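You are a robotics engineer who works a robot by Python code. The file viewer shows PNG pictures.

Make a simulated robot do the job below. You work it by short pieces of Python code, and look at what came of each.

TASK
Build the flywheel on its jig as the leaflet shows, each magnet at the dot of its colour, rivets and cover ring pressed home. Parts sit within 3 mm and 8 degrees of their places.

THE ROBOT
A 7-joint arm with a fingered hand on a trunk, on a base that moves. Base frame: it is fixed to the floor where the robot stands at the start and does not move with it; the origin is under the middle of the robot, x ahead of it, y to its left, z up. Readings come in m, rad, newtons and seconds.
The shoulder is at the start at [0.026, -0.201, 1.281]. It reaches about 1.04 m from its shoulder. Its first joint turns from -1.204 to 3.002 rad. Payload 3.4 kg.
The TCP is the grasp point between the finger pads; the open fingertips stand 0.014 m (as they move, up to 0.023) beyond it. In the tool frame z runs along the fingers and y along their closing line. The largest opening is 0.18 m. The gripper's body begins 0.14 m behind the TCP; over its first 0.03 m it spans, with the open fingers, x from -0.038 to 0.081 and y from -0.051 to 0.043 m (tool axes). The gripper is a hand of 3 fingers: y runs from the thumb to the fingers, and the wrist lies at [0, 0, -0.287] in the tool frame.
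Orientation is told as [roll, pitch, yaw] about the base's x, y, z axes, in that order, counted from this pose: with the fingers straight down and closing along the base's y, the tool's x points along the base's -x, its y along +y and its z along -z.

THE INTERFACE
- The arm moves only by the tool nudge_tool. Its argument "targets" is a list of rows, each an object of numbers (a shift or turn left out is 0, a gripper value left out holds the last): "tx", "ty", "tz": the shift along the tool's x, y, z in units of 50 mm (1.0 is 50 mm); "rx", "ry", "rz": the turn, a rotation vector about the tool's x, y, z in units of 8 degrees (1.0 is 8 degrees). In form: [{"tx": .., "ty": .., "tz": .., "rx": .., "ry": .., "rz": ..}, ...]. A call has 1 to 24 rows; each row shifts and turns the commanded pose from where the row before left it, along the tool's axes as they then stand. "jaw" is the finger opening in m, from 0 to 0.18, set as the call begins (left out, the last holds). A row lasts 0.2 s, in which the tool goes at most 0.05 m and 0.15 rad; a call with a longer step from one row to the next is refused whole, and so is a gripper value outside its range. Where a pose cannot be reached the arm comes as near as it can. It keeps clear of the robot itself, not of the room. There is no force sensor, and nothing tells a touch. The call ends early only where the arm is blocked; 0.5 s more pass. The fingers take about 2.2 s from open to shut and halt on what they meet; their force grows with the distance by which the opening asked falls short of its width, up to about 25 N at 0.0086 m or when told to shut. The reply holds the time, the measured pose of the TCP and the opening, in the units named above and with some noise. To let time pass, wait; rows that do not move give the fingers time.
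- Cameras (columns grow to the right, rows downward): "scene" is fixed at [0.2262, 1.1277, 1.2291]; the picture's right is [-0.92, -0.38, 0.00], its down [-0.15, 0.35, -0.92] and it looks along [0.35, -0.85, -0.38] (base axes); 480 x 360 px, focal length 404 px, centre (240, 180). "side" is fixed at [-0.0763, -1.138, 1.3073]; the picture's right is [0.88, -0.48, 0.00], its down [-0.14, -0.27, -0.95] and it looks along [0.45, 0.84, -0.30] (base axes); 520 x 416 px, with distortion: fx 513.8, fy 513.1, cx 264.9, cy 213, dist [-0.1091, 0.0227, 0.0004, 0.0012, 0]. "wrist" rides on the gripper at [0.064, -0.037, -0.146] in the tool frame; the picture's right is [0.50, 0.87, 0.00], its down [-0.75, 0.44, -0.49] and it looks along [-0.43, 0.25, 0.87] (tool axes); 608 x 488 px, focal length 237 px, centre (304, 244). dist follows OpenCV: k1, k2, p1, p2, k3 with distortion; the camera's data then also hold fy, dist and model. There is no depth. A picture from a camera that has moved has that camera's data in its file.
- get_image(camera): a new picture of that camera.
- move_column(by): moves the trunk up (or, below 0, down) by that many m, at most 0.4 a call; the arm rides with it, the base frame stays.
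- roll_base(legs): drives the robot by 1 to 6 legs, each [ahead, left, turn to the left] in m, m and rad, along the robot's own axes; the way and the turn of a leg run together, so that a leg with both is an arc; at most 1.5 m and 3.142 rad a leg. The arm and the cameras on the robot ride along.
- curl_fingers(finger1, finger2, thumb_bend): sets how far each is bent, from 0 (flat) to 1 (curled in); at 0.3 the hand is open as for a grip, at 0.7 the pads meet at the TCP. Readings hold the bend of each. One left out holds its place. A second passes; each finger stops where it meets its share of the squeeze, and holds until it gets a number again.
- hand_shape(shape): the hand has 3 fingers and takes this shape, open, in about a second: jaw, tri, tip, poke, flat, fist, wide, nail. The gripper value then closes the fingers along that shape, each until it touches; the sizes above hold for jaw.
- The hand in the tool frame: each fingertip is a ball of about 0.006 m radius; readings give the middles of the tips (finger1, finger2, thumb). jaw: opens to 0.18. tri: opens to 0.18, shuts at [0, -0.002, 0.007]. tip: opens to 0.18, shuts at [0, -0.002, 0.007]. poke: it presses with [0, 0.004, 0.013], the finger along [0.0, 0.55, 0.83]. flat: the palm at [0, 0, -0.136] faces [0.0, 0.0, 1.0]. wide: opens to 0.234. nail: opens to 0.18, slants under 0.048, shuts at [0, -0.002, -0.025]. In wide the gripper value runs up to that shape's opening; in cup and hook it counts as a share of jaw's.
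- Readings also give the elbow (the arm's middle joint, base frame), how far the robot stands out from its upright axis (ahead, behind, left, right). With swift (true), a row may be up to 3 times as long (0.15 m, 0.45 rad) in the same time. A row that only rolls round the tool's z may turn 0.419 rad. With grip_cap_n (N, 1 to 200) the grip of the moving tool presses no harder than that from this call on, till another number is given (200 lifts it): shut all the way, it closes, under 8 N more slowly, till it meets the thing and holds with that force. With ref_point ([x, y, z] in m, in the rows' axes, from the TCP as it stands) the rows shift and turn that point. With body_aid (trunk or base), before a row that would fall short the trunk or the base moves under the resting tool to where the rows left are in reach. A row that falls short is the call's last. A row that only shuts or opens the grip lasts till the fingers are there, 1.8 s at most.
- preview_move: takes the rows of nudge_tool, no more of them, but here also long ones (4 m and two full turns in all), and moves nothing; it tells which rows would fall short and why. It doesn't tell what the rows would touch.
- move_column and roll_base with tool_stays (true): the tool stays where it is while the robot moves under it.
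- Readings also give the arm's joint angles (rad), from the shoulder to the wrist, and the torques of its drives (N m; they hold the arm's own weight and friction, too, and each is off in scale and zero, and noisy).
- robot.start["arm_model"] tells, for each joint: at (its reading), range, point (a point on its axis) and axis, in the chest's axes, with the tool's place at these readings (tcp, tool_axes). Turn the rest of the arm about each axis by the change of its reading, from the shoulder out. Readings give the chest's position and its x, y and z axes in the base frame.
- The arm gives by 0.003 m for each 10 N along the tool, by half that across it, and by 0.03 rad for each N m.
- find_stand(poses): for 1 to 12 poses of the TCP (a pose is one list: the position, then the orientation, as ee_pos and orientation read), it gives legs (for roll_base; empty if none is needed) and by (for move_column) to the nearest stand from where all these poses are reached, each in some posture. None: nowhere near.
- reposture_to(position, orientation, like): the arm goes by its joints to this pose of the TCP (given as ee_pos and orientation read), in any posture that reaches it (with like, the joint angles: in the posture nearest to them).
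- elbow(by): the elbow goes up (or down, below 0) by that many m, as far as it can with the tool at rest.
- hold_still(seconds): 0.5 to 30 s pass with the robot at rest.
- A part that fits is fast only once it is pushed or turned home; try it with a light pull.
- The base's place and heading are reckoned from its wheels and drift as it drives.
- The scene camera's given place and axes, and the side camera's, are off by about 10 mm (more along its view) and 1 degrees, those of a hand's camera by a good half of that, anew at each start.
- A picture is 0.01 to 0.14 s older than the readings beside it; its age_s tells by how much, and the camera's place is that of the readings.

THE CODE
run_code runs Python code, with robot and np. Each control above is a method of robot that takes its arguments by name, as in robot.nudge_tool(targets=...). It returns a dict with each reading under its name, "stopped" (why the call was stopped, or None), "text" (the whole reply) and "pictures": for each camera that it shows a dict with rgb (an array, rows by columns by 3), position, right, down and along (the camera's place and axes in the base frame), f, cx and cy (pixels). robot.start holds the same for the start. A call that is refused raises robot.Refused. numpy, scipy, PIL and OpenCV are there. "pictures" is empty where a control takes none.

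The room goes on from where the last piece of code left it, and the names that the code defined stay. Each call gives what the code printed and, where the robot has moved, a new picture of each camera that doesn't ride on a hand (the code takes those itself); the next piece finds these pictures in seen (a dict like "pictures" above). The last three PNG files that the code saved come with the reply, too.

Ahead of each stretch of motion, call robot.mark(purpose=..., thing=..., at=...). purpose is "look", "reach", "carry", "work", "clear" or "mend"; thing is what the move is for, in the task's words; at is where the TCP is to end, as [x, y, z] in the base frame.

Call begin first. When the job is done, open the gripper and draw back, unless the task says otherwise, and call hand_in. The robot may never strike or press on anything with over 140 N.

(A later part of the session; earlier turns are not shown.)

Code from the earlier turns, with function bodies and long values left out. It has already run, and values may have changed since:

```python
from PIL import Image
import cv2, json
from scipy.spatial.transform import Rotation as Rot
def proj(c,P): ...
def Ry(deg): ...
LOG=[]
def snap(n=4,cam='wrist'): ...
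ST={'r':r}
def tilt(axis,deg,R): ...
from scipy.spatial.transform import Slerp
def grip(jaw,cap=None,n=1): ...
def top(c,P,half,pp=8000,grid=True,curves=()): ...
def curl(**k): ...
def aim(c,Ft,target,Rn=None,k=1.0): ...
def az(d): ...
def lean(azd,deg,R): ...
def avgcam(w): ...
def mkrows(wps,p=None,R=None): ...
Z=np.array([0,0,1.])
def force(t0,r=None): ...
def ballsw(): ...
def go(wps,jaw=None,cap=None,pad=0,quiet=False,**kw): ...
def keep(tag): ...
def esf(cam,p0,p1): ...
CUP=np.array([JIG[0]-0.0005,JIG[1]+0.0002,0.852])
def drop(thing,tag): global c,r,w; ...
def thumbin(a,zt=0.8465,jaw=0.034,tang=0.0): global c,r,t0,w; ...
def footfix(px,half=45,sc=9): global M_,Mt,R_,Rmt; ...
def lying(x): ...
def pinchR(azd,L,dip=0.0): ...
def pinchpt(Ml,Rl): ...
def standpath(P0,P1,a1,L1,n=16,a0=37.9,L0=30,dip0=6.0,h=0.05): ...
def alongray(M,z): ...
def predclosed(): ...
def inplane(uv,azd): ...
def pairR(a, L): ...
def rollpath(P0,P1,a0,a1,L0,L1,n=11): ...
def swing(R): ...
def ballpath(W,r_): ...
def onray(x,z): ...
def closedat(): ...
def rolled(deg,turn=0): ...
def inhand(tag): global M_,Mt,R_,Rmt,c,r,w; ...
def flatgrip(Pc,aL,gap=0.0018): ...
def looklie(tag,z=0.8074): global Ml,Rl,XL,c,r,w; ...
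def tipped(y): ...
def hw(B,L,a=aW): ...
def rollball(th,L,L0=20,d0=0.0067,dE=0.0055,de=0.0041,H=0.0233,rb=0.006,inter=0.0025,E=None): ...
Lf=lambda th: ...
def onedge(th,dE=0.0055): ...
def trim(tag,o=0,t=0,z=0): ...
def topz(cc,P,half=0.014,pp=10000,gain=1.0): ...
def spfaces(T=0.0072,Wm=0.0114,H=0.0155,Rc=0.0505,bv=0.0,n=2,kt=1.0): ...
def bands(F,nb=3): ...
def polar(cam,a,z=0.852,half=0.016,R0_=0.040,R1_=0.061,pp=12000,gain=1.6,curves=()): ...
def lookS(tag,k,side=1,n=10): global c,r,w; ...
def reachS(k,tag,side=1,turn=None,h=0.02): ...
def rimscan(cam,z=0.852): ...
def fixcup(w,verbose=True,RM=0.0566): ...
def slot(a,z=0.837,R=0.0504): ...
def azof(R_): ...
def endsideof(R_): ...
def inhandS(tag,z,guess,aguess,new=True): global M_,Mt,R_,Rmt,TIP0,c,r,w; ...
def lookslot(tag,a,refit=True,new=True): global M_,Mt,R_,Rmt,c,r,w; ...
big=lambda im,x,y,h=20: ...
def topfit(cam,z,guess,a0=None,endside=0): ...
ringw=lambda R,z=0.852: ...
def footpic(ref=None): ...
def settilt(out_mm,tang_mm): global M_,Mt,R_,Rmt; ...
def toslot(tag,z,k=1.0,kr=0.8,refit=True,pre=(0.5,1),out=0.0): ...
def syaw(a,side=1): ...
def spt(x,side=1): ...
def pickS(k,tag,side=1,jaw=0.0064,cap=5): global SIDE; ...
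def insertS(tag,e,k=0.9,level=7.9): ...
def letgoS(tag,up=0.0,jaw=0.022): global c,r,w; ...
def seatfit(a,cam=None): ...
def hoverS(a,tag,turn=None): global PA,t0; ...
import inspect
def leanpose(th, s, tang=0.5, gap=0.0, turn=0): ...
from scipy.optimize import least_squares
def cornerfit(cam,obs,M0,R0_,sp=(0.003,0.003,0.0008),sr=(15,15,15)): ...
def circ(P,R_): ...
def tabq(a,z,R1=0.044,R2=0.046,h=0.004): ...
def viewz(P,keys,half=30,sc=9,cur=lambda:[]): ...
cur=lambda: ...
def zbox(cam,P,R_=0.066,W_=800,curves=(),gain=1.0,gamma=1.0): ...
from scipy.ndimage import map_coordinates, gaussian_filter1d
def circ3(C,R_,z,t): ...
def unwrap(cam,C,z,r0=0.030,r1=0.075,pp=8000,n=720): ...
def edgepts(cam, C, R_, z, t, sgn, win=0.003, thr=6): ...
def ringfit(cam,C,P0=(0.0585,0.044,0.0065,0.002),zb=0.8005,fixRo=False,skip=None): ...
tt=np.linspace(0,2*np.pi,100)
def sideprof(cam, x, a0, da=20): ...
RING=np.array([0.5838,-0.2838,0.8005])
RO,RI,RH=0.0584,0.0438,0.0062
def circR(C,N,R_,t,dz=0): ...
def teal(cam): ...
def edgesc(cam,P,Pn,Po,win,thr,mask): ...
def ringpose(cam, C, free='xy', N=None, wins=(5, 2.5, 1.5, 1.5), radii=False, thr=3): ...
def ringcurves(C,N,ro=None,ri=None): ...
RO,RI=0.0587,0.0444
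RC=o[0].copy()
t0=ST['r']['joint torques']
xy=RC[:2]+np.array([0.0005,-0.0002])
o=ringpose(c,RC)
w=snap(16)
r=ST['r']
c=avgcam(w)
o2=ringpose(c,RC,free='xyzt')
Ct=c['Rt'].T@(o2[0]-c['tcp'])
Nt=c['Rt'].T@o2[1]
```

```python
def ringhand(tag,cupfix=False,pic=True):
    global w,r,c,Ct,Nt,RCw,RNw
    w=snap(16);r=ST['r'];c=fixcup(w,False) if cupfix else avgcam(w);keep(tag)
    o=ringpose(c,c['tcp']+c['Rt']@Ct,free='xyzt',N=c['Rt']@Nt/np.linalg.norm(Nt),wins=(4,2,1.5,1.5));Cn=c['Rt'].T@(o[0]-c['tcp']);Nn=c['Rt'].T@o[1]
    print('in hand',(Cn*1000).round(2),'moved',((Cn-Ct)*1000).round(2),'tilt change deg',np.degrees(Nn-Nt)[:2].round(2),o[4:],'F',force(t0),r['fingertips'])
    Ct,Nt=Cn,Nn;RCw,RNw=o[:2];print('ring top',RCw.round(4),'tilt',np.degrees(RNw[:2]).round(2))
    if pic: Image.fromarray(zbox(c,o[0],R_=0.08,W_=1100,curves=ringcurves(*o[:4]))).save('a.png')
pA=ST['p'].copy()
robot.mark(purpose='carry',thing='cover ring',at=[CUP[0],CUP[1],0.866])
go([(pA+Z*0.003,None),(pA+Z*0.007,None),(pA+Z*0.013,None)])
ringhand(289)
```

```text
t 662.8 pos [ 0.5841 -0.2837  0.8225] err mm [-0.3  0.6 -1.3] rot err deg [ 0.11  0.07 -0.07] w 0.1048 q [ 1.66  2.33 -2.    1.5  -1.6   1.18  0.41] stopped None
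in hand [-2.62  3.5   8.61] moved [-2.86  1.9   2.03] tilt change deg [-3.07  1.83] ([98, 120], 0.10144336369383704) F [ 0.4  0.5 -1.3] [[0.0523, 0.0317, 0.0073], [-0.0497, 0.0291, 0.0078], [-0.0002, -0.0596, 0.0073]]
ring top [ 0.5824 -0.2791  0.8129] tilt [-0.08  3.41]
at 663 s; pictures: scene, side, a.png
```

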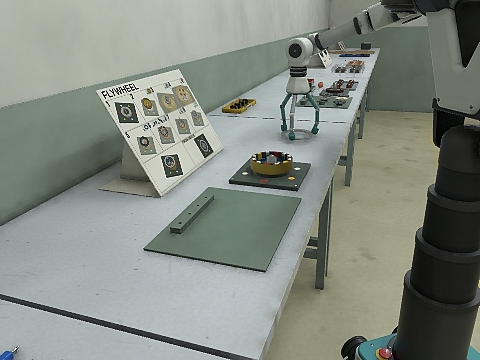

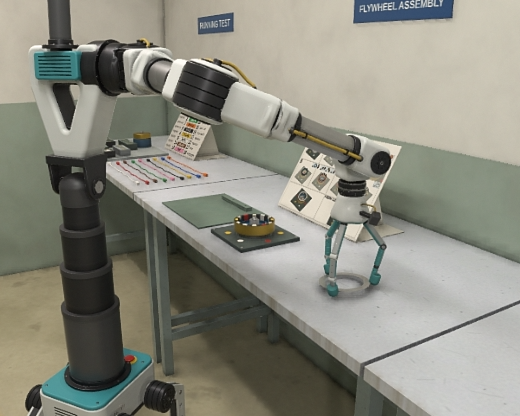

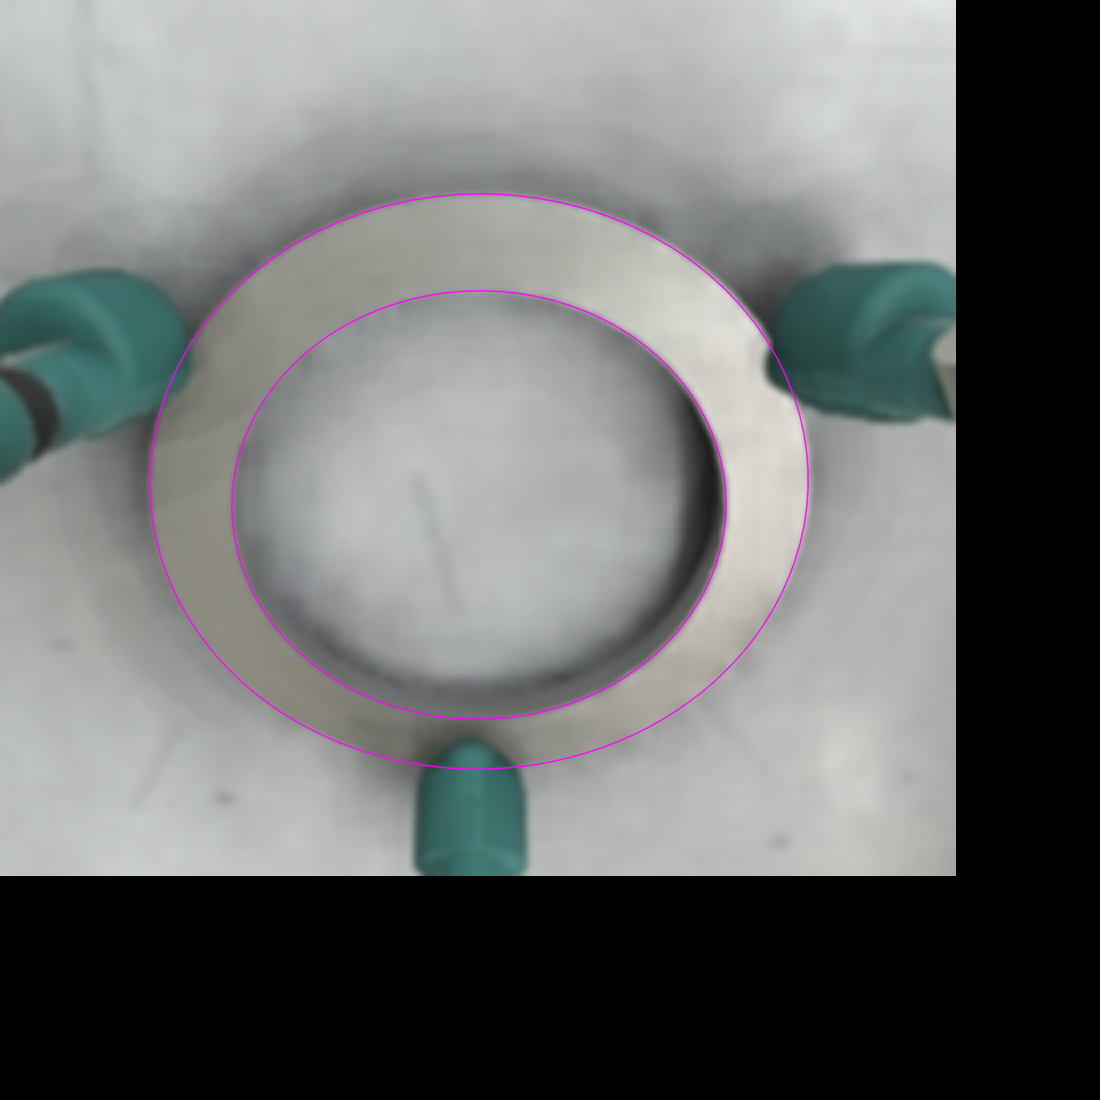

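```python
robot.mark(purpose='mend',thing='cover ring',at=list(ST['p']-Z*0.008))
curl(finger2=0.40)
ringhand(290)
print(((ballsw()-RCw)@RNw*1000).round(1),(np.linalg.norm(ballsw()-RCw,axis=1)*1000).round(1))
```

```text
t 663.6 pos [ 0.584  -0.2837  0.823 ] err mm [-0.4  0.6 -0.8] rot err deg [ 0.11  0.07 -0.07] w 0.0543 q [ 1.66  2.33 -2.    1.5  -1.6   1.18  0.41] stopped None
tips [[0.0318, 0.0155, 0.0058], [-0.0632, 0.0378, 0.0064], [-0.0004, -0.0457, 0.0076]] [0.57, 0.41, 0.52]
in hand [-3.83  3.13 15.94] moved [-1.21 -0.36  7.33] tilt change deg [ 7.91 -7.27] ([42, 22], 0.5504969594708969) F [-0.   0.   1.1] [[0.0318, 0.0155, 0.0058], [-0.0632, 0.0378, 0.0064], [-0.0004, -0.0457, 0.0076]]
ring top [ 0.5832 -0.2782  0.8061] tilt [ 2.21 -7.06]
[12.   1.2 13.1] [39.  69.4 49.7]
at 664 s; pictures: scene, side, a.png
```

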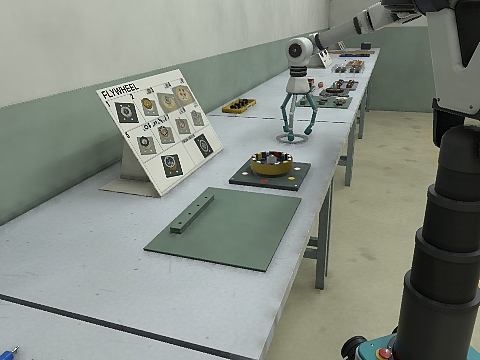

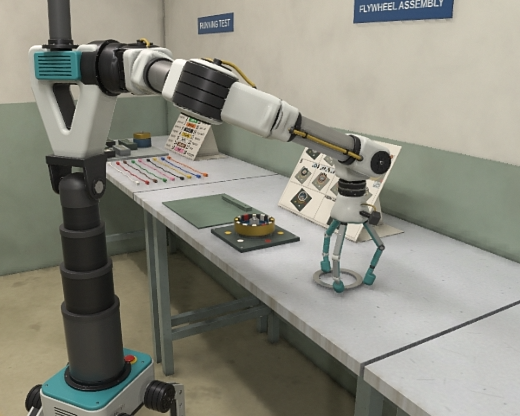

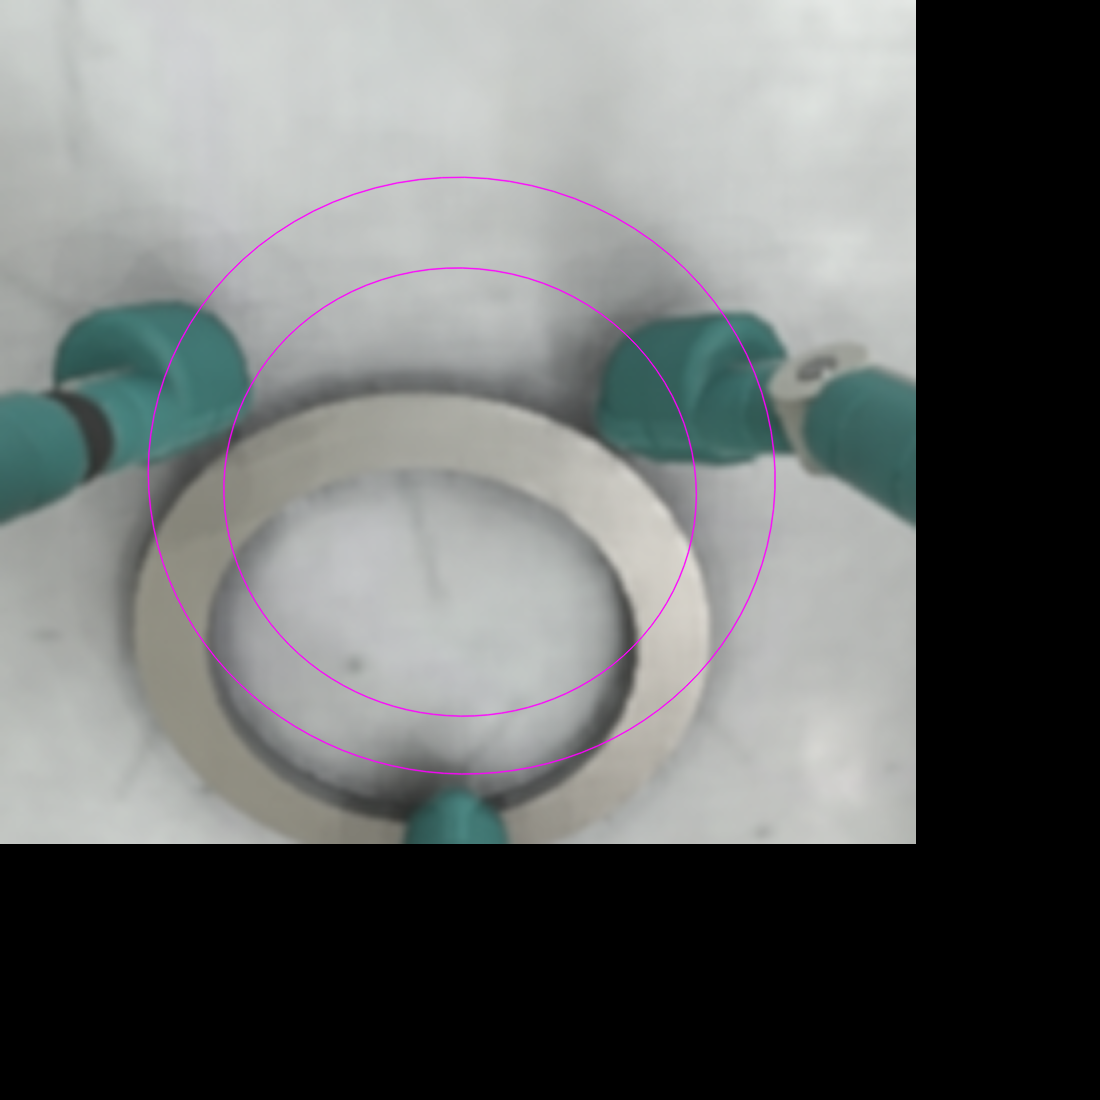

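```python
w=snap(16);r=ST['r'];c=avgcam(w);keep(290)
g0=np.array([0.590,-0.243,0.8067])
best=None
for dx in (-0.004,0,0.004):
    for dy in (-0.004,0,0.004):
        o=ringpose(c,g0+[dx,dy,0],wins=(6,3,1.5,1.5))
        if best is None or sum(o[4])/(0.05+o[5])>sum(best[4])/(0.05+best[5]): best=o
o=best;print(o);o2=ringpose(c,o[0],free='xyzt');print(o2)
print(((ballsw()-o[0])*1000).round(1))
Image.fromarray(zbox(c,o[0],R_=0.085,W_=1100,curves=ringcurves(*o[:4]))).save('a.png')
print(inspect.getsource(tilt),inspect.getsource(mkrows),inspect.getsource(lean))
```

```text
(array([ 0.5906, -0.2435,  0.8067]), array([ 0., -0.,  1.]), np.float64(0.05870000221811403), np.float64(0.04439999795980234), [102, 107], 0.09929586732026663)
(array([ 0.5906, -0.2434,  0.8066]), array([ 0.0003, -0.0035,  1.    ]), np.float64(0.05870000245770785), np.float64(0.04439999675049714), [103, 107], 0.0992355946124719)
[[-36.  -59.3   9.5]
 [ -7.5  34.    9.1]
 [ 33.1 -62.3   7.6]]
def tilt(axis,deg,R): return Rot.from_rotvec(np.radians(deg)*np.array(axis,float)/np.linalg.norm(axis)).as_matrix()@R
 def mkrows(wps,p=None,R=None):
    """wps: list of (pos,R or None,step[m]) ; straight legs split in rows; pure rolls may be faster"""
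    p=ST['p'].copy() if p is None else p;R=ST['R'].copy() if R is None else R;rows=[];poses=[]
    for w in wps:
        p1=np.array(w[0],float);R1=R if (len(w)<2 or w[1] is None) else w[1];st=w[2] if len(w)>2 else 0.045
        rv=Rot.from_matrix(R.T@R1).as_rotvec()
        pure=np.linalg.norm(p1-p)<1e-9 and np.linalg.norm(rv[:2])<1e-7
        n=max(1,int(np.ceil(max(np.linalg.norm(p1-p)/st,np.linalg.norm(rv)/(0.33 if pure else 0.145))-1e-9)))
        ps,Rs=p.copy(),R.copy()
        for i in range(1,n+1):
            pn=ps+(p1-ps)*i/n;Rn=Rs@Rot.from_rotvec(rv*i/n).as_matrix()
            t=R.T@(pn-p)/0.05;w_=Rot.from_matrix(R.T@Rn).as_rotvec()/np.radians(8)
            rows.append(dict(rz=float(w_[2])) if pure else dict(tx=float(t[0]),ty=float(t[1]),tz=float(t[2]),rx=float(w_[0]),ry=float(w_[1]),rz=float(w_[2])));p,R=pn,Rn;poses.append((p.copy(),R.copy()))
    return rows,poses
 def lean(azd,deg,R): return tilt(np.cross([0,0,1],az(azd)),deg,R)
at 664 s; pictures: a.png
```

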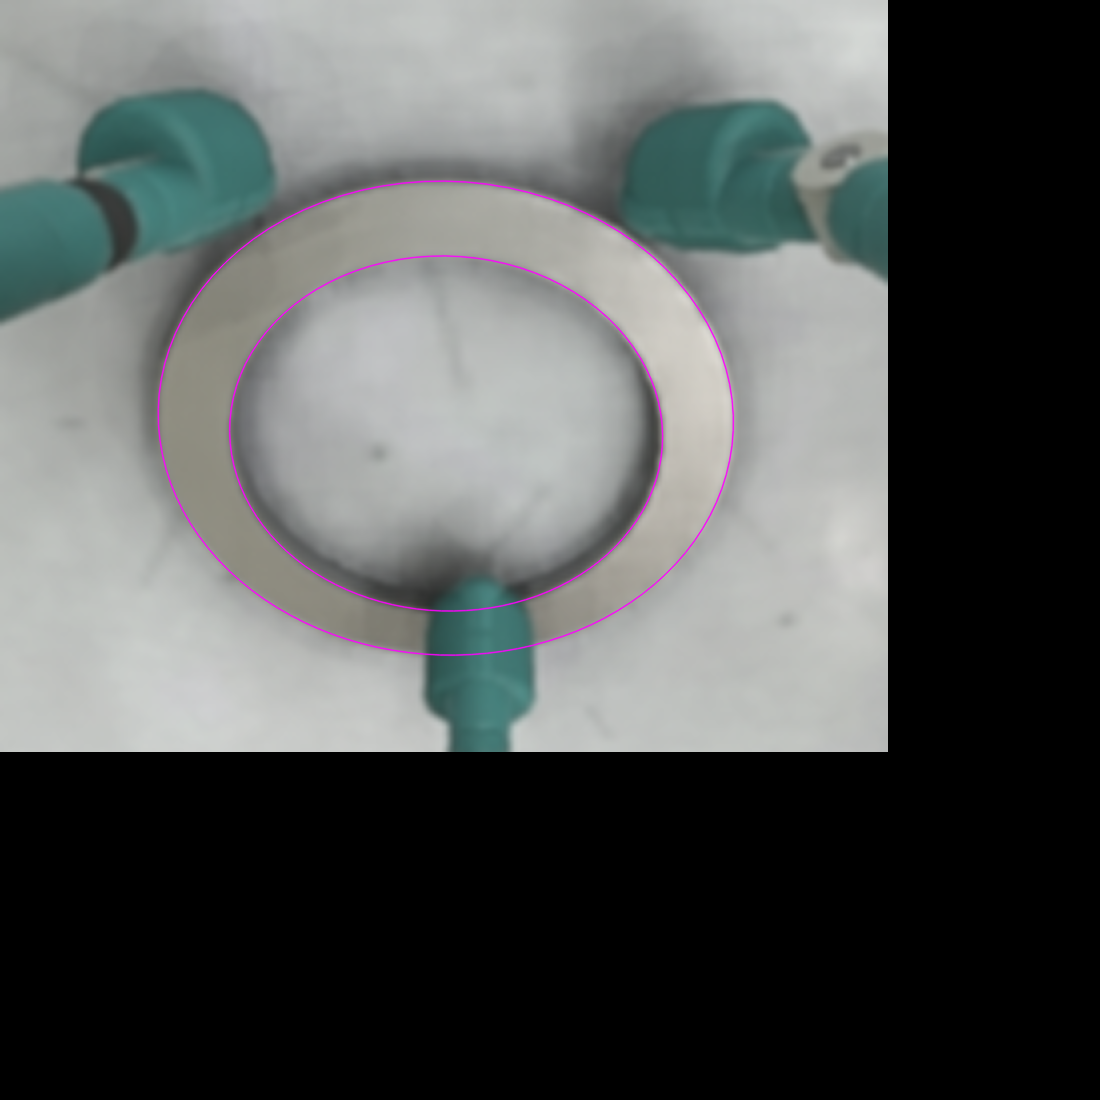

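```python
RC=o[0].copy();pA=ST['p'].copy();xy=RC[:2]+np.array([0.0010,-0.0004])
robot.mark(purpose='mend',thing='cover ring',at=[RC[0],RC[1],0.813])
W=[(pA+Z*0.006,None)]+[(np.r_[pA[:2]+(xy-pA[:2])*s,pA[2]+h],None) for s,h in ((0.2,0.008),(0.55,0.008),(0.88,0.007),(1,0.004))]+[(np.r_[xy,z],None) for z in (0.821,0.8155,0.8125,0.8105)]
go(W[:5],jaw=0.124,cap=12,quiet=True);t0=ST['r']['joint torques'];print(ST['r']['fingertips'])
rr=np.linalg.norm(np.array(ST['r']['fingertips'])[:,:2],axis=1)
assert rr.min()>0.0655
go(W[5:])
w=snap(16);r=ST['r'];c=avgcam(w);keep(291)
o2=ringpose(c,RC,free='xyzt');print(o2)
print('F',force(t0),r['fingertips'],'balls',((ballsw()-o2[0])*1000).round(1),np.linalg.norm((ballsw()-o2[0])[:,:2],axis=1))
Image.fromarray(zbox(c,o2[0],R_=0.08,W_=1100,curves=ringcurves(*o2[:4]))).save('a.png')
```

```text
[[0.0587, 0.033, 0.0084], [-0.0591, 0.0338, 0.007], [0.0003, -0.0681, 0.0064]]
t 666.1 pos [ 0.5916 -0.2423  0.8151] err mm [-0.   1.6  4.6] rot err deg [ 0.17  0.3  -0.01] w 0.1225 q [ 1.61  2.27 -2.04  1.58 -1.59  1.12  0.53] stopped None
(array([ 0.5909, -0.244 ,  0.8076]), array([ 0.0007, -0.0022,  1.    ]), np.float64(0.05870000169416774), np.float64(0.04439999776011462), [115, 120], 0.10022194594763573)
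F [ 0.2 -0.5  8.6] [[0.06, 0.0336, 0.0067], [-0.0587, 0.0339, 0.006], [0.0003, -0.0681, 0.0064]] balls [[-58.4 -33.2  -0.1]
 [  0.8  69.7   0.5]
 [ 59.6 -32.4  -0.3]] [0.0672 0.0697 0.0678]
at 666 s; pictures: scene, side, a.png
```

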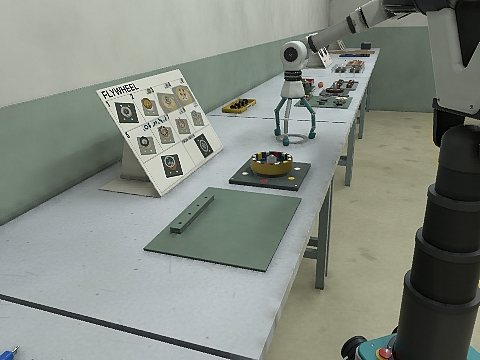

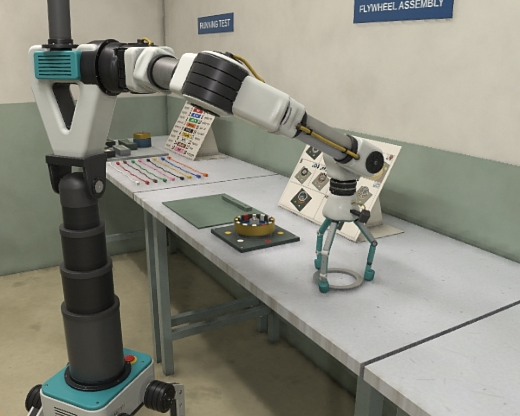

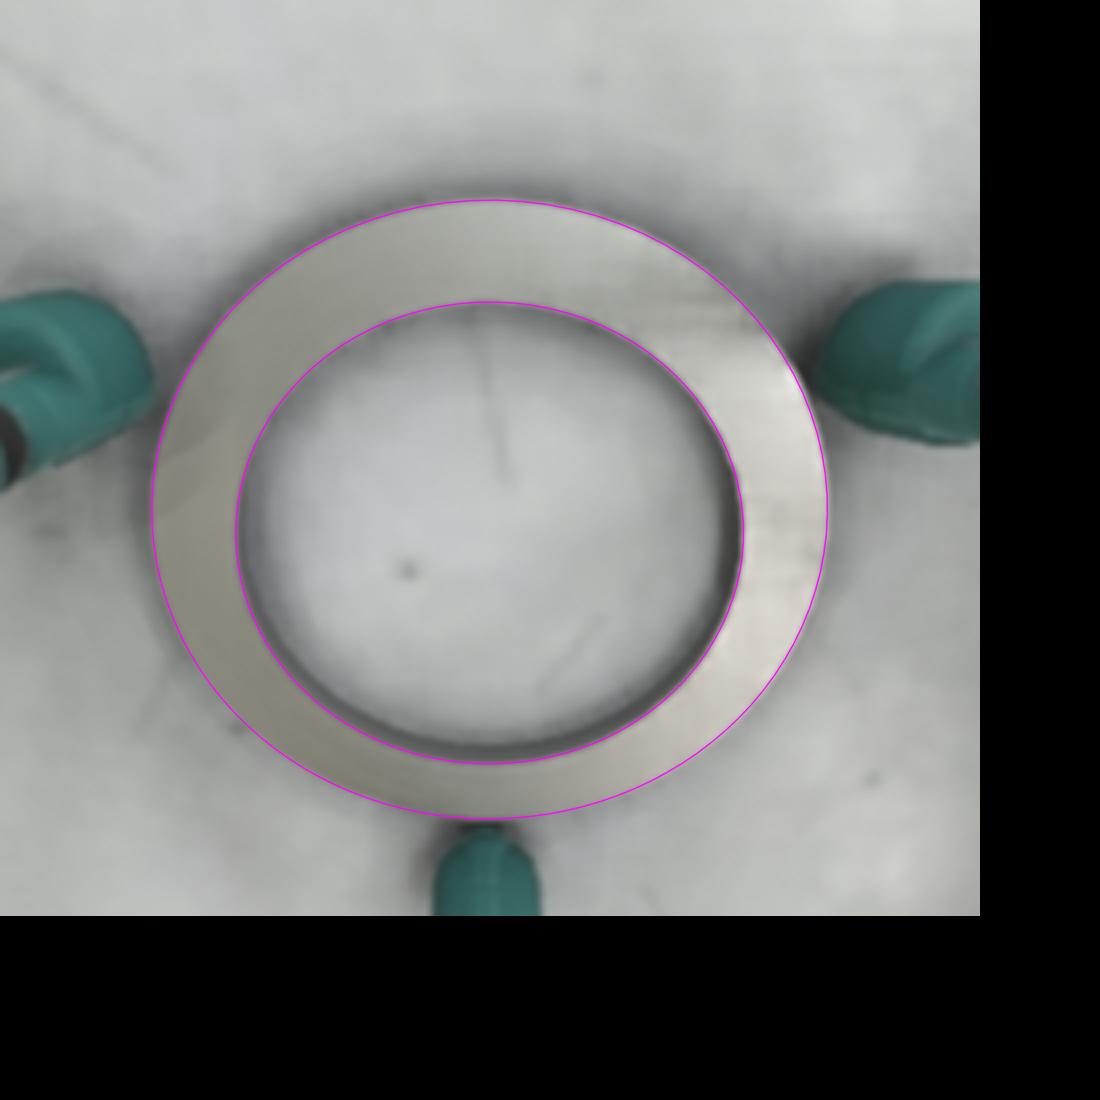

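```python
grip(0.100,12)
Ct=c['Rt'].T@(o2[0]-c['tcp']);Nt=c['Rt'].T@o2[1]
ringhand(292,pic=False)
def ringballs():
    T=np.array(r['fingertips']);n=Nt/np.linalg.norm(Nt);h=(T-Ct)@n
    nom=np.array([[0.062*np.cos(np.radians(a_)),0.062*np.sin(np.radians(a_)),0.007] for a_ in (30,150,270)])
    print('balls over ring top',(h*1000).round(1),'nominal',((nom-Ct)@n*1000).round(1),'radial',(np.linalg.norm(T-Ct-h[:,None]*n,axis=1)*1000).round(1))
ringballs()
pA=ST['p'].copy();RA=ST['R'].copy();piv=pA+az(150)*0.031-Z*0.007
def rocked(g,dz):
    Rn=lean(150,g,RA);return (piv+(Rn@RA.T)@(pA-piv)-Z*dz,Rn)
print(ST['p'],[np.round(rocked(g,0.001)[0],4) for g in (0,7)])
go([rocked(0,0.001),rocked(2,0.0012),rocked(4.5,0.0014),rocked(7,0.0015)])
ringhand(293);ringballs()
```

```text
t 666.9 pos [ 0.5914 -0.242   0.815 ] err mm [-0.2  1.9  4.5] rot err deg [ 0.27  0.24 -0.01] w 0.1083 q [ 1.61  2.27 -2.04  1.57 -1.59  1.12  0.53] stopped None
tips [[0.0557, 0.032, 0.0074], [-0.0531, 0.0315, 0.0075], [-0.0002, -0.0602, 0.0068]] [0.45, 0.46, 0.47]
in hand [1.12 1.11 6.46] moved [-0.9   1.42  0.06] tilt change deg [-0.17 -0.1 ] ([100, 120], 0.10201668620621641) F [-0.3  0.5  8.6] [[0.0557, 0.032, 0.0074], [-0.0531, 0.0315, 0.0075], [-0.0002, -0.0602, 0.0068]]
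ring top [ 0.5902 -0.2421  0.8076] tilt [ 0.14 -0.25]
balls over ring top [-0.9 -1.  -0.4] nominal [-0.5 -0.5 -0.6] radial [62.7 62.2 61.3]
[ 0.5916 -0.2439  0.8105] [array([ 0.5916, -0.2439,  0.8095]), array([ 0.5907, -0.2434,  0.8132])]
t 668.3 pos [ 0.5886 -0.2423  0.8179] err mm [-2.1  1.1  5.2] rot err deg [ 0.37  0.53 -0.01] w 0.1087 q [ 1.58  2.33 -2.02  1.69 -1.7   1.02  0.62] stopped None
in hand [1.15 1.06 5.86] moved [ 0.03 -0.05 -0.6 ] tilt change deg [ 0.21 -0.85] ([100, 120], 0.10249937046333357) F [-2.9  1.6 10.7] [[0.0557, 0.032, 0.0074], [-0.0531, 0.0315, 0.0075], [-0.0002, -0.0602, 0.0068]]
ring top [ 0.5886 -0.2425  0.8112] tilt [-4.94  2.53]
balls over ring top [-1.8 -2.2 -0.1] nominal [-1.4 -1.7 -0.3] radial [62.7 62.2 61.3]
at 668 s; pictures: scene, side, a.png
```

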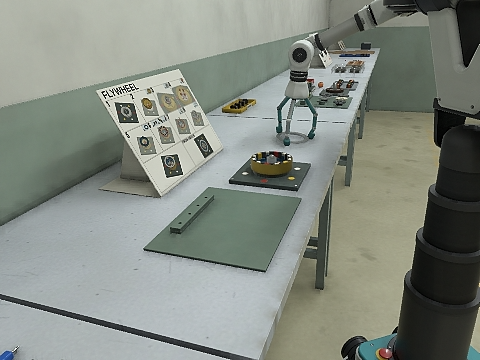

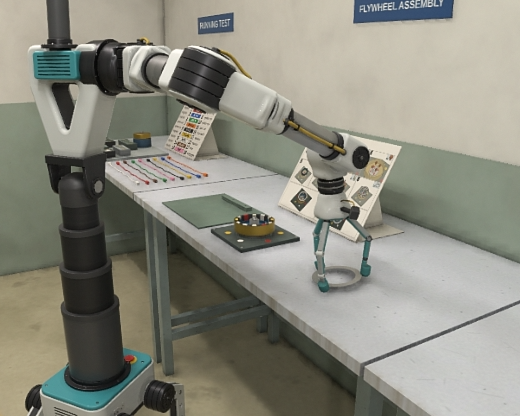

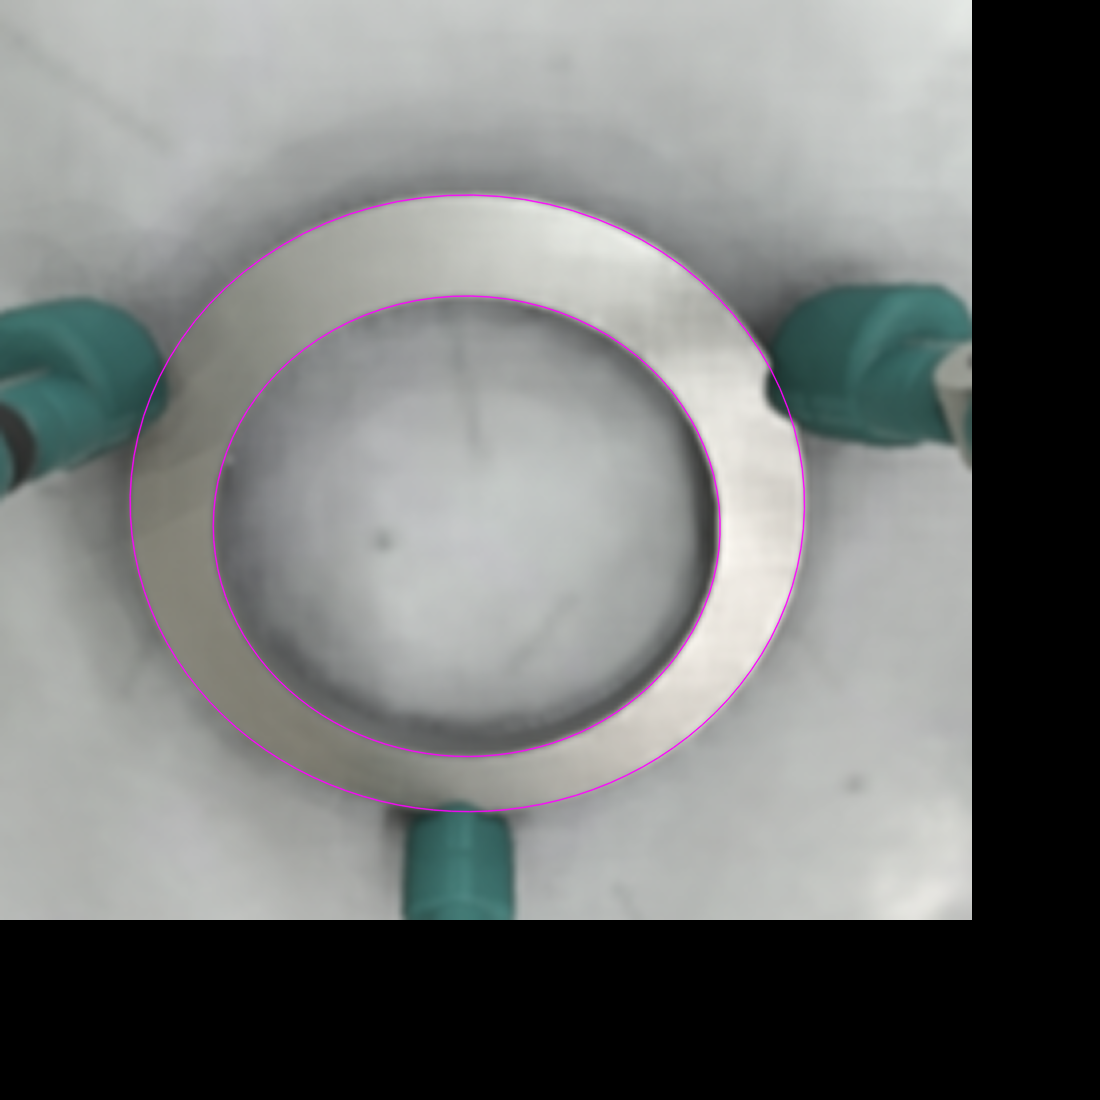

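```python
F2=np.array([-0.0537,0.031,0.007]);piv2=ST['p']+ST['R']@F2
def rock2(s,g=7.5):
    v=az(150)*7*(1-s)+az(20)*g*s;Rn=lean(np.degrees(np.arctan2(v[1],v[0])),np.linalg.norm(v),RA);return (piv2-Rn@F2,Rn)
W=[rock2(s) for s in (0.2,0.45,0.7,0.88,1)]
print((ballpath(W,0.062)[...,2]*1000).round(1))
W=[(p+Z*max(0,piv2[2]-0.0006-ballpath([(p,R_)],0.062)[-1,:,2].min()),R_) for p,R_ in W]
print((ballpath(W,0.062)[...,2]*1000).round(1))
go(W)
ringhand(294);ringballs()
```

```text
[[804.2 802.  810.6]
 [806.8 802.  807.1]
 [809.5 802.  803.7]
 [811.5 802.  801.2]
 [812.7 802.  799.6]]
[[804.2 802.  810.6]
 [806.8 802.  807.1]
 [809.5 802.  803.7]
 [811.6 802.2 801.4]
 [814.6 803.8 801.4]]
t 669.9 pos [ 0.5914 -0.2415  0.8181] err mm [-1.2  2.   4.6] rot err deg [-0.14 -0.61 -0.08] w 0.0964 q [ 1.59  2.17 -2.04  1.52 -1.6   1.21  0.58] stopped None
in hand [2.45 3.37 5.17] moved [ 1.3   2.31 -0.69] tilt change deg [3.73 7.66] ([19, 34], 0.527281291730365) F [-0.9  1.4  8.1] [[0.0479, 0.0279, 0.0076], [-0.0502, 0.0296, 0.008], [-0.0003, -0.0546, 0.0073]]
ring top [ 0.587  -0.2419  0.8127] tilt [-1.56  2.78]
balls over ring top [ 3.6 -3.2 -9.3] nominal [ 5.  -2.3 -9.8] radial [51.6 58.8 57.3]
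at 670 s; pictures: scene, side, a.png
```

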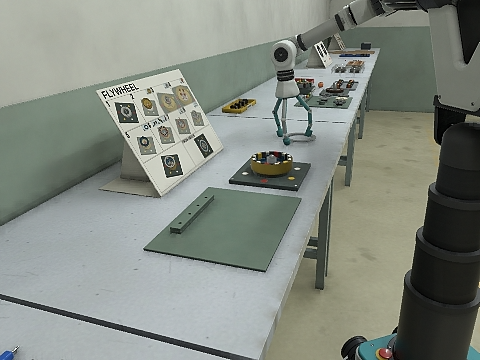

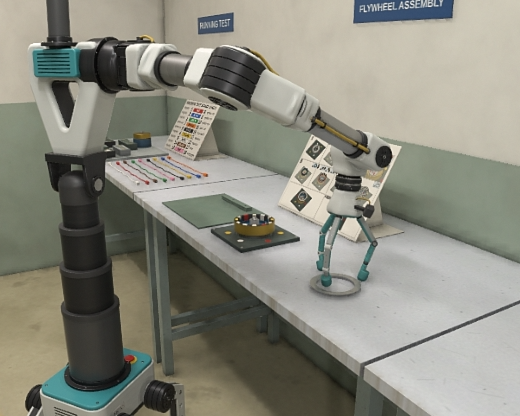

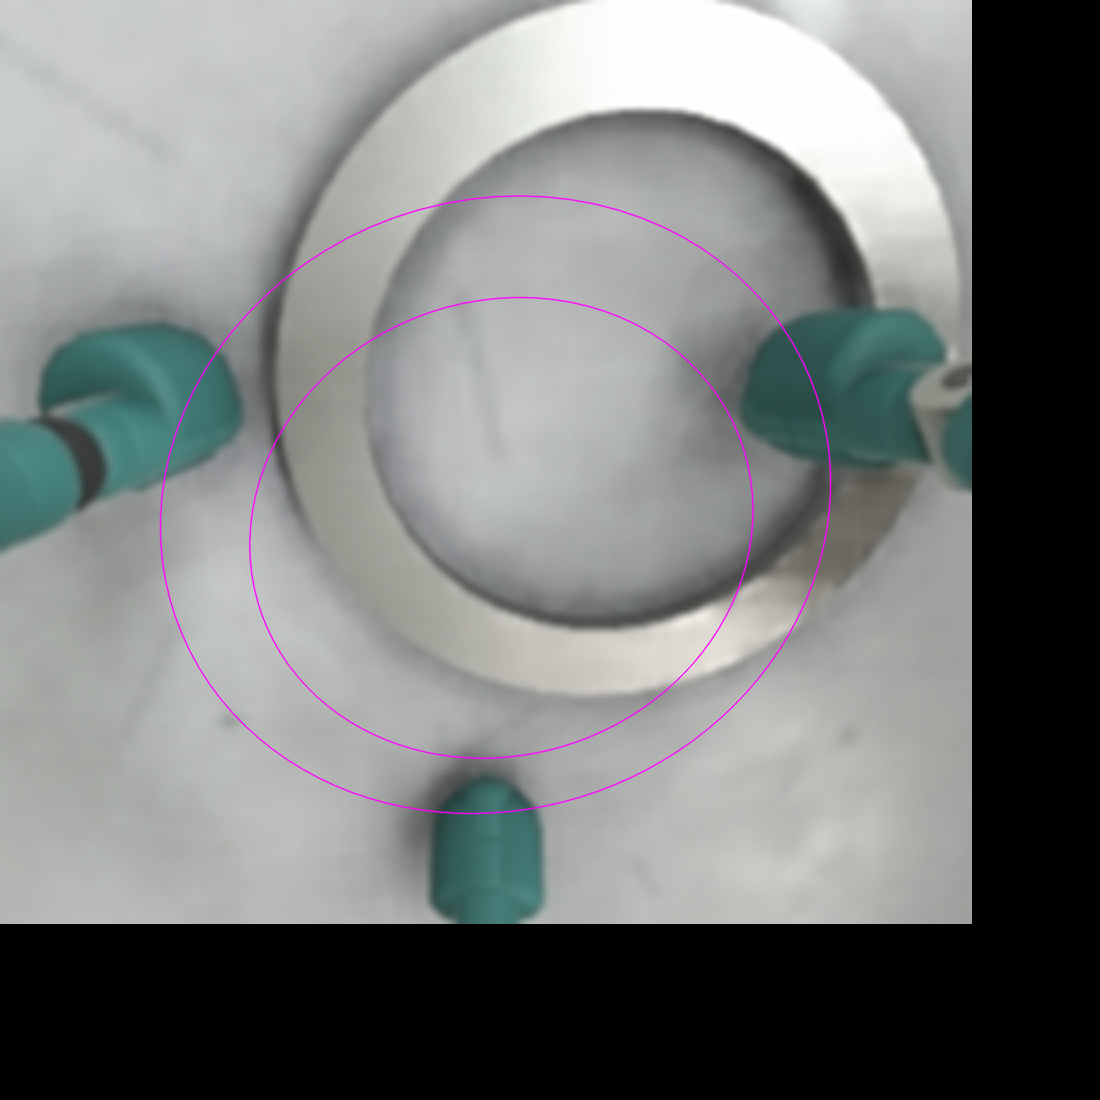

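```python
w=snap(16);r=ST['r'];c=avgcam(w);keep(294)
Image.fromarray(np.hstack([top(c,np.array([0.52,-0.20,0.8005]),0.16,2500),top(c286,np.array([0.45,-0.15,0.8005]),0.16,2500)])).save('b.png')
def findring(cam,g0,span=0.012):
    best=None
    for dx in np.arange(-span,span+1e-6,0.004):
        for dy in np.arange(-span,span+1e-6,0.004):
            o=ringpose(cam,g0+[dx,dy,0],wins=(5,2))
            if best is None or sum(o[4])/(0.05+o[5])>sum(best[4])/(0.05+best[5]): best=o
    return ringpose(cam,best[0])
o=findring(c,np.array([0.562,-0.268,0.8067]),0.008);print(o)
print(((ballsw()-o[0])*1000).round(1))
Image.fromarray(zbox(c,o[0],R_=0.1,W_=1100,curves=ringcurves(*o[:4]))).save('a.png')
def benchedge(cam,ys,x0=0.405):
    g=np.asarray(cam['rgb'],np.float32);yel=g[...,0]-g[...,2];out=[]
    for y in ys:
        xs=np.arange(x0-0.025,x0+0.025,0.0002);uv=proj(cam,np.c_[xs,0*xs+y,0*xs+0.8005])
        if uv.min()<3 or uv[:,0].max()>604 or uv[:,1].max()>484: continue
        d=gaussian_filter1d(map_coordinates(g[...,2],(uv-0.5).T[::-1],order=1),5,order=1);out.append((round(y,2),round(xs[np.argmax(d)],4),round(float(d.max()),1)))
    return out
for cam in (c286,c,c285): print(benchedge(cam,np.arange(-0.3,0.05,0.03)))
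print(LOG[4]['text'][:600])
```

```text
(array([ 0.5661, -0.2674,  0.8067]), array([ 0., -0.,  1.]), np.float64(0.05870001087225419), np.float64(0.04439999951115058), [111, 106], 0.10269354182003196)
[[-23.1  -1.4   9.8]
 [ 24.1  84.   -0. ]
 [ 71.9  -1.3  -0.6]]
[(np.float64(-0.3), np.float64(0.4128), 1.7), (np.float64(-0.27), np.float64(0.4138), 3.0), (np.float64(-0.24), np.float64(0.4188), 3.1), (np.float64(-0.21), np.float64(0.4112), 2.7), (np.float64(-0.18), np.float64(0.4078), 3.7), (np.float64(-0.15), np.float64(0.4062), 4.7), (np.float64(-0.12), np.float64(0.405), 4.9), (np.float64(-0.09), np.float64(0.4038), 5.4), (np.float64(-0.06), np.float64(0.3896), 4.4), (np.float64(-0.03), np.float64(0.4048), 0.5), (np.float64(-0.0), np.float64(0.4012), 0.8), (np.float64(0.03), np.float64(0.3992), 1.3)]
[(np.float64(-0.3), np.float64(0.4118), 3.3), (np.float64(-0.27), np.float64(0.382), 4.6), (np.float64(-0.24), np.float64(0.4064), 0.3), (np.float64(-0.21), np.float64(0.382), 2.1), (np.float64(-0.18), np.float64(0.3912), 0.0), (np.float64(-0.15), np.float64(0.4268), 3.2), (np.float64(-0.12), np.float64(0.4194), 3.1), (np.float64(-0.09), np.float64(0.4116), 3.0), (np.float64(-0.06), np.float64(0.4044), 2.6), (np.float64(-0.03), np.float64(0.4006), 4.5), (np.float64(-0.0), np.float64(0.3896), 1.9), (np.float64(0.03), np.float64(0.382), 1.6)]
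[(np.float64(0.03), np.float64(0.3994), 3.5)]
clock: 14.6
ee_pos: [0.5679, -0.0996, 0.8244]
orientation: [-0.001, -0.002, 1.05]
gripper_width: 0.1077
shape: jaw
bend: [0.45, 0.46, 0.47]
fingertips: [[0.0534, 0.0305, 0.0068], [-0.0521, 0.0302, 0.0074], [0.0007, -0.0609, 0.0065]]
joint angles: [0.97, 2.089, -1.773, 1.951, -1.545, 0.768, 1.033]
joint torques: [-2.72, 10.5, 6.91, 2.36, 0.88, -0.09, -0.03]
elbow: [0.3614, -0.2451, 1.3691]
joints allow a turn about the tool's z of: [1.92, -4.014]
trunk travel left (down, up): [-0.387, 0.155]
robot x, y, heading: [0.0959, 0.2473, 0.695]
stands out: [0.266, 0.271, 0.258, 0.682]
chest position: [0
at 670 s; pictures: b.png, a.png
```

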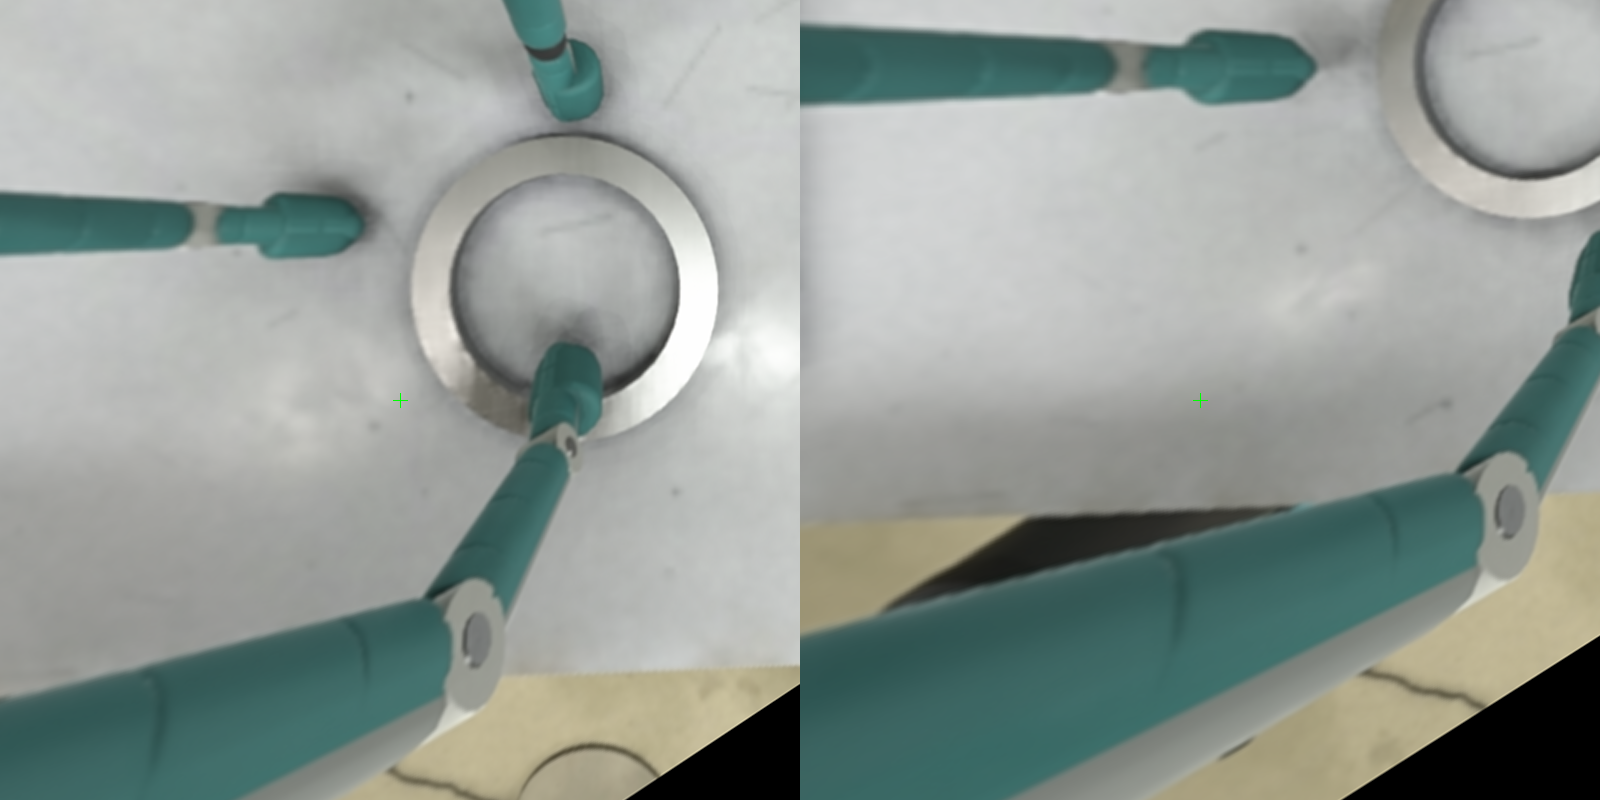

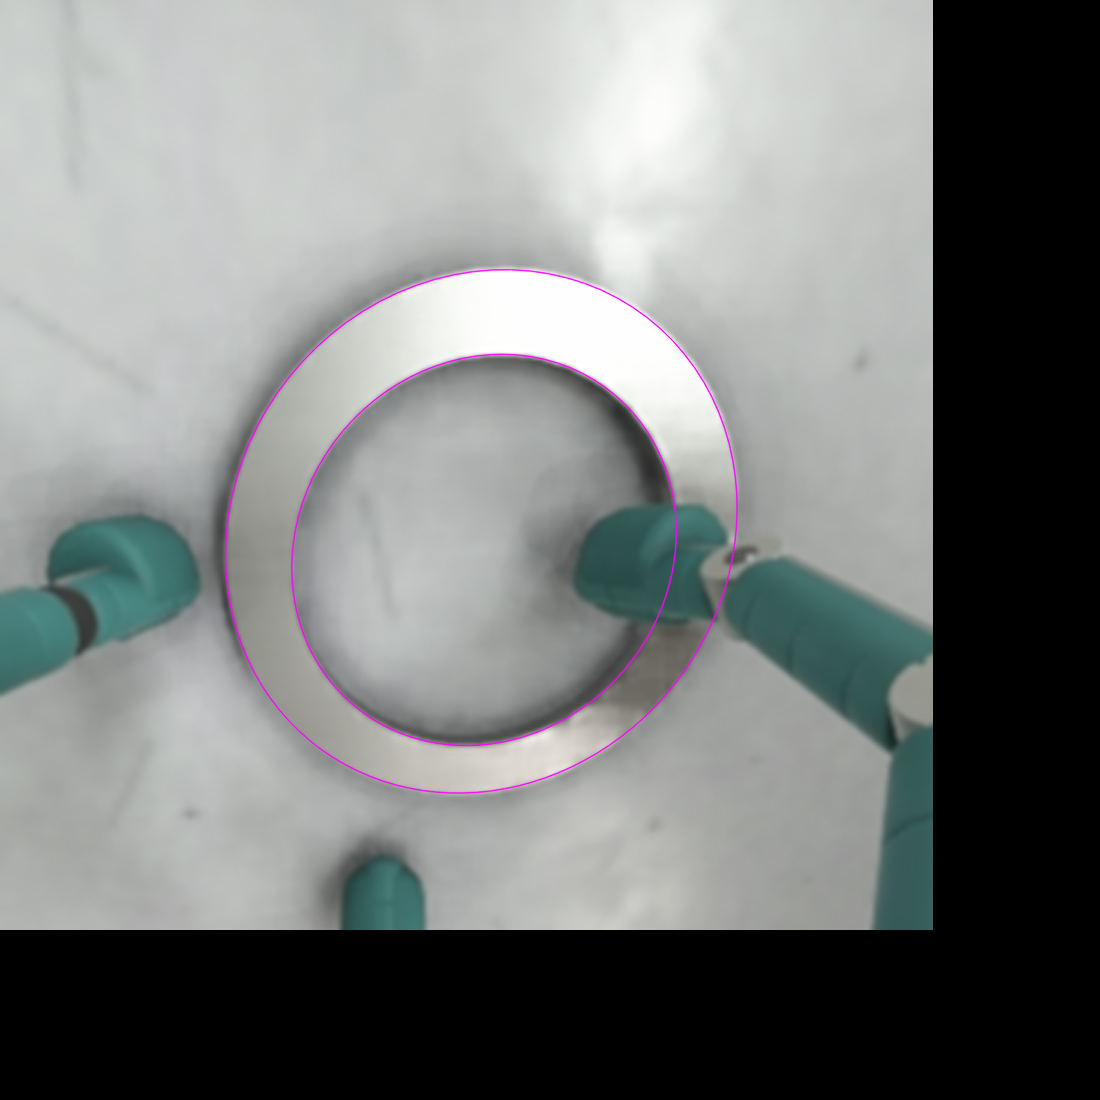

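```python
RC=o[0].copy();pA=ST['p'].copy();RA=ST['R'].copy();Rn=Ry(92);xy=RC[:2]+np.array([0.0008,-0.0008])
robot.mark(purpose='mend',thing='cover ring',at=[RC[0],RC[1],0.8148])
R1=Ry(60);sl=Slerp([0,1],Rot.from_matrix([RA,R1]))
W=[(pA+Z*0.008,sl(0.3).as_matrix()),(np.r_[pA[:2],0.828],sl(0.8).as_matrix())]
for s in (0.12,0.32,0.55,0.76,0.92,1): W.append((np.r_[pA[:2]+(xy-pA[:2])*s,0.829-0.003*s**3],Ry(60+32*s)))
W+=[(np.r_[xy,z],None) for z in (0.821,0.817,0.8148)]
print((ballpath(W,0.068)[...,2].min(1)*1000).round(1))
go(W,jaw=0.124,cap=12);t0=ST['r']['joint torques']
w=snap(16);r=ST['r'];c=avgcam(w);keep(295)
o2=ringpose(c,RC,free='xyzt');print(o2)
print(r['fingertips'],'balls',((ballsw()-o2[0])*1000).round(1),np.linalg.norm((ballsw()-o2[0])[:,:2],axis=1))
Ct=c['Rt'].T@(o2[0]-c['tcp']);Nt=c['Rt'].T@o2[1];print(Ct)
Image.fromarray(zbox(c,o2[0],R_=0.08,W_=1100,curves=ringcurves(*o2[:4]))).save('a.png')
```

```text
[810.6 819.9 822.  821.9 821.5 820.7 819.7 819.  814.  810.  807.8]
t 672.7 pos [ 0.5653 -0.2675  0.8154] err mm [-1.6  0.7  0.6] rot err deg [ 0.46 -0.16 -0.04] w 0.1243 q [ 1.62  2.34 -2.06  1.57 -1.59  1.1  -0.1 ] stopped None
(array([ 0.5662, -0.2681,  0.8066]), array([ 0.0025, -0.0007,  1.    ]), np.float64(0.05870000416876044), np.float64(0.044399994487450946), [118, 120], 0.1050500006440133)
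[[0.0595, 0.0345, 0.008], [-0.0588, 0.0343, 0.0069], [-0.0003, -0.0688, 0.0067]] balls [[-32.9 -59.4  -0.6]
 [-36.3  58.9   1.2]
 [ 68.5   3.6   1.2]] [0.0679 0.0692 0.0686]
[ 0.0012 -0.0002  0.0078]
at 673 s; pictures: scene, side, a.png
```

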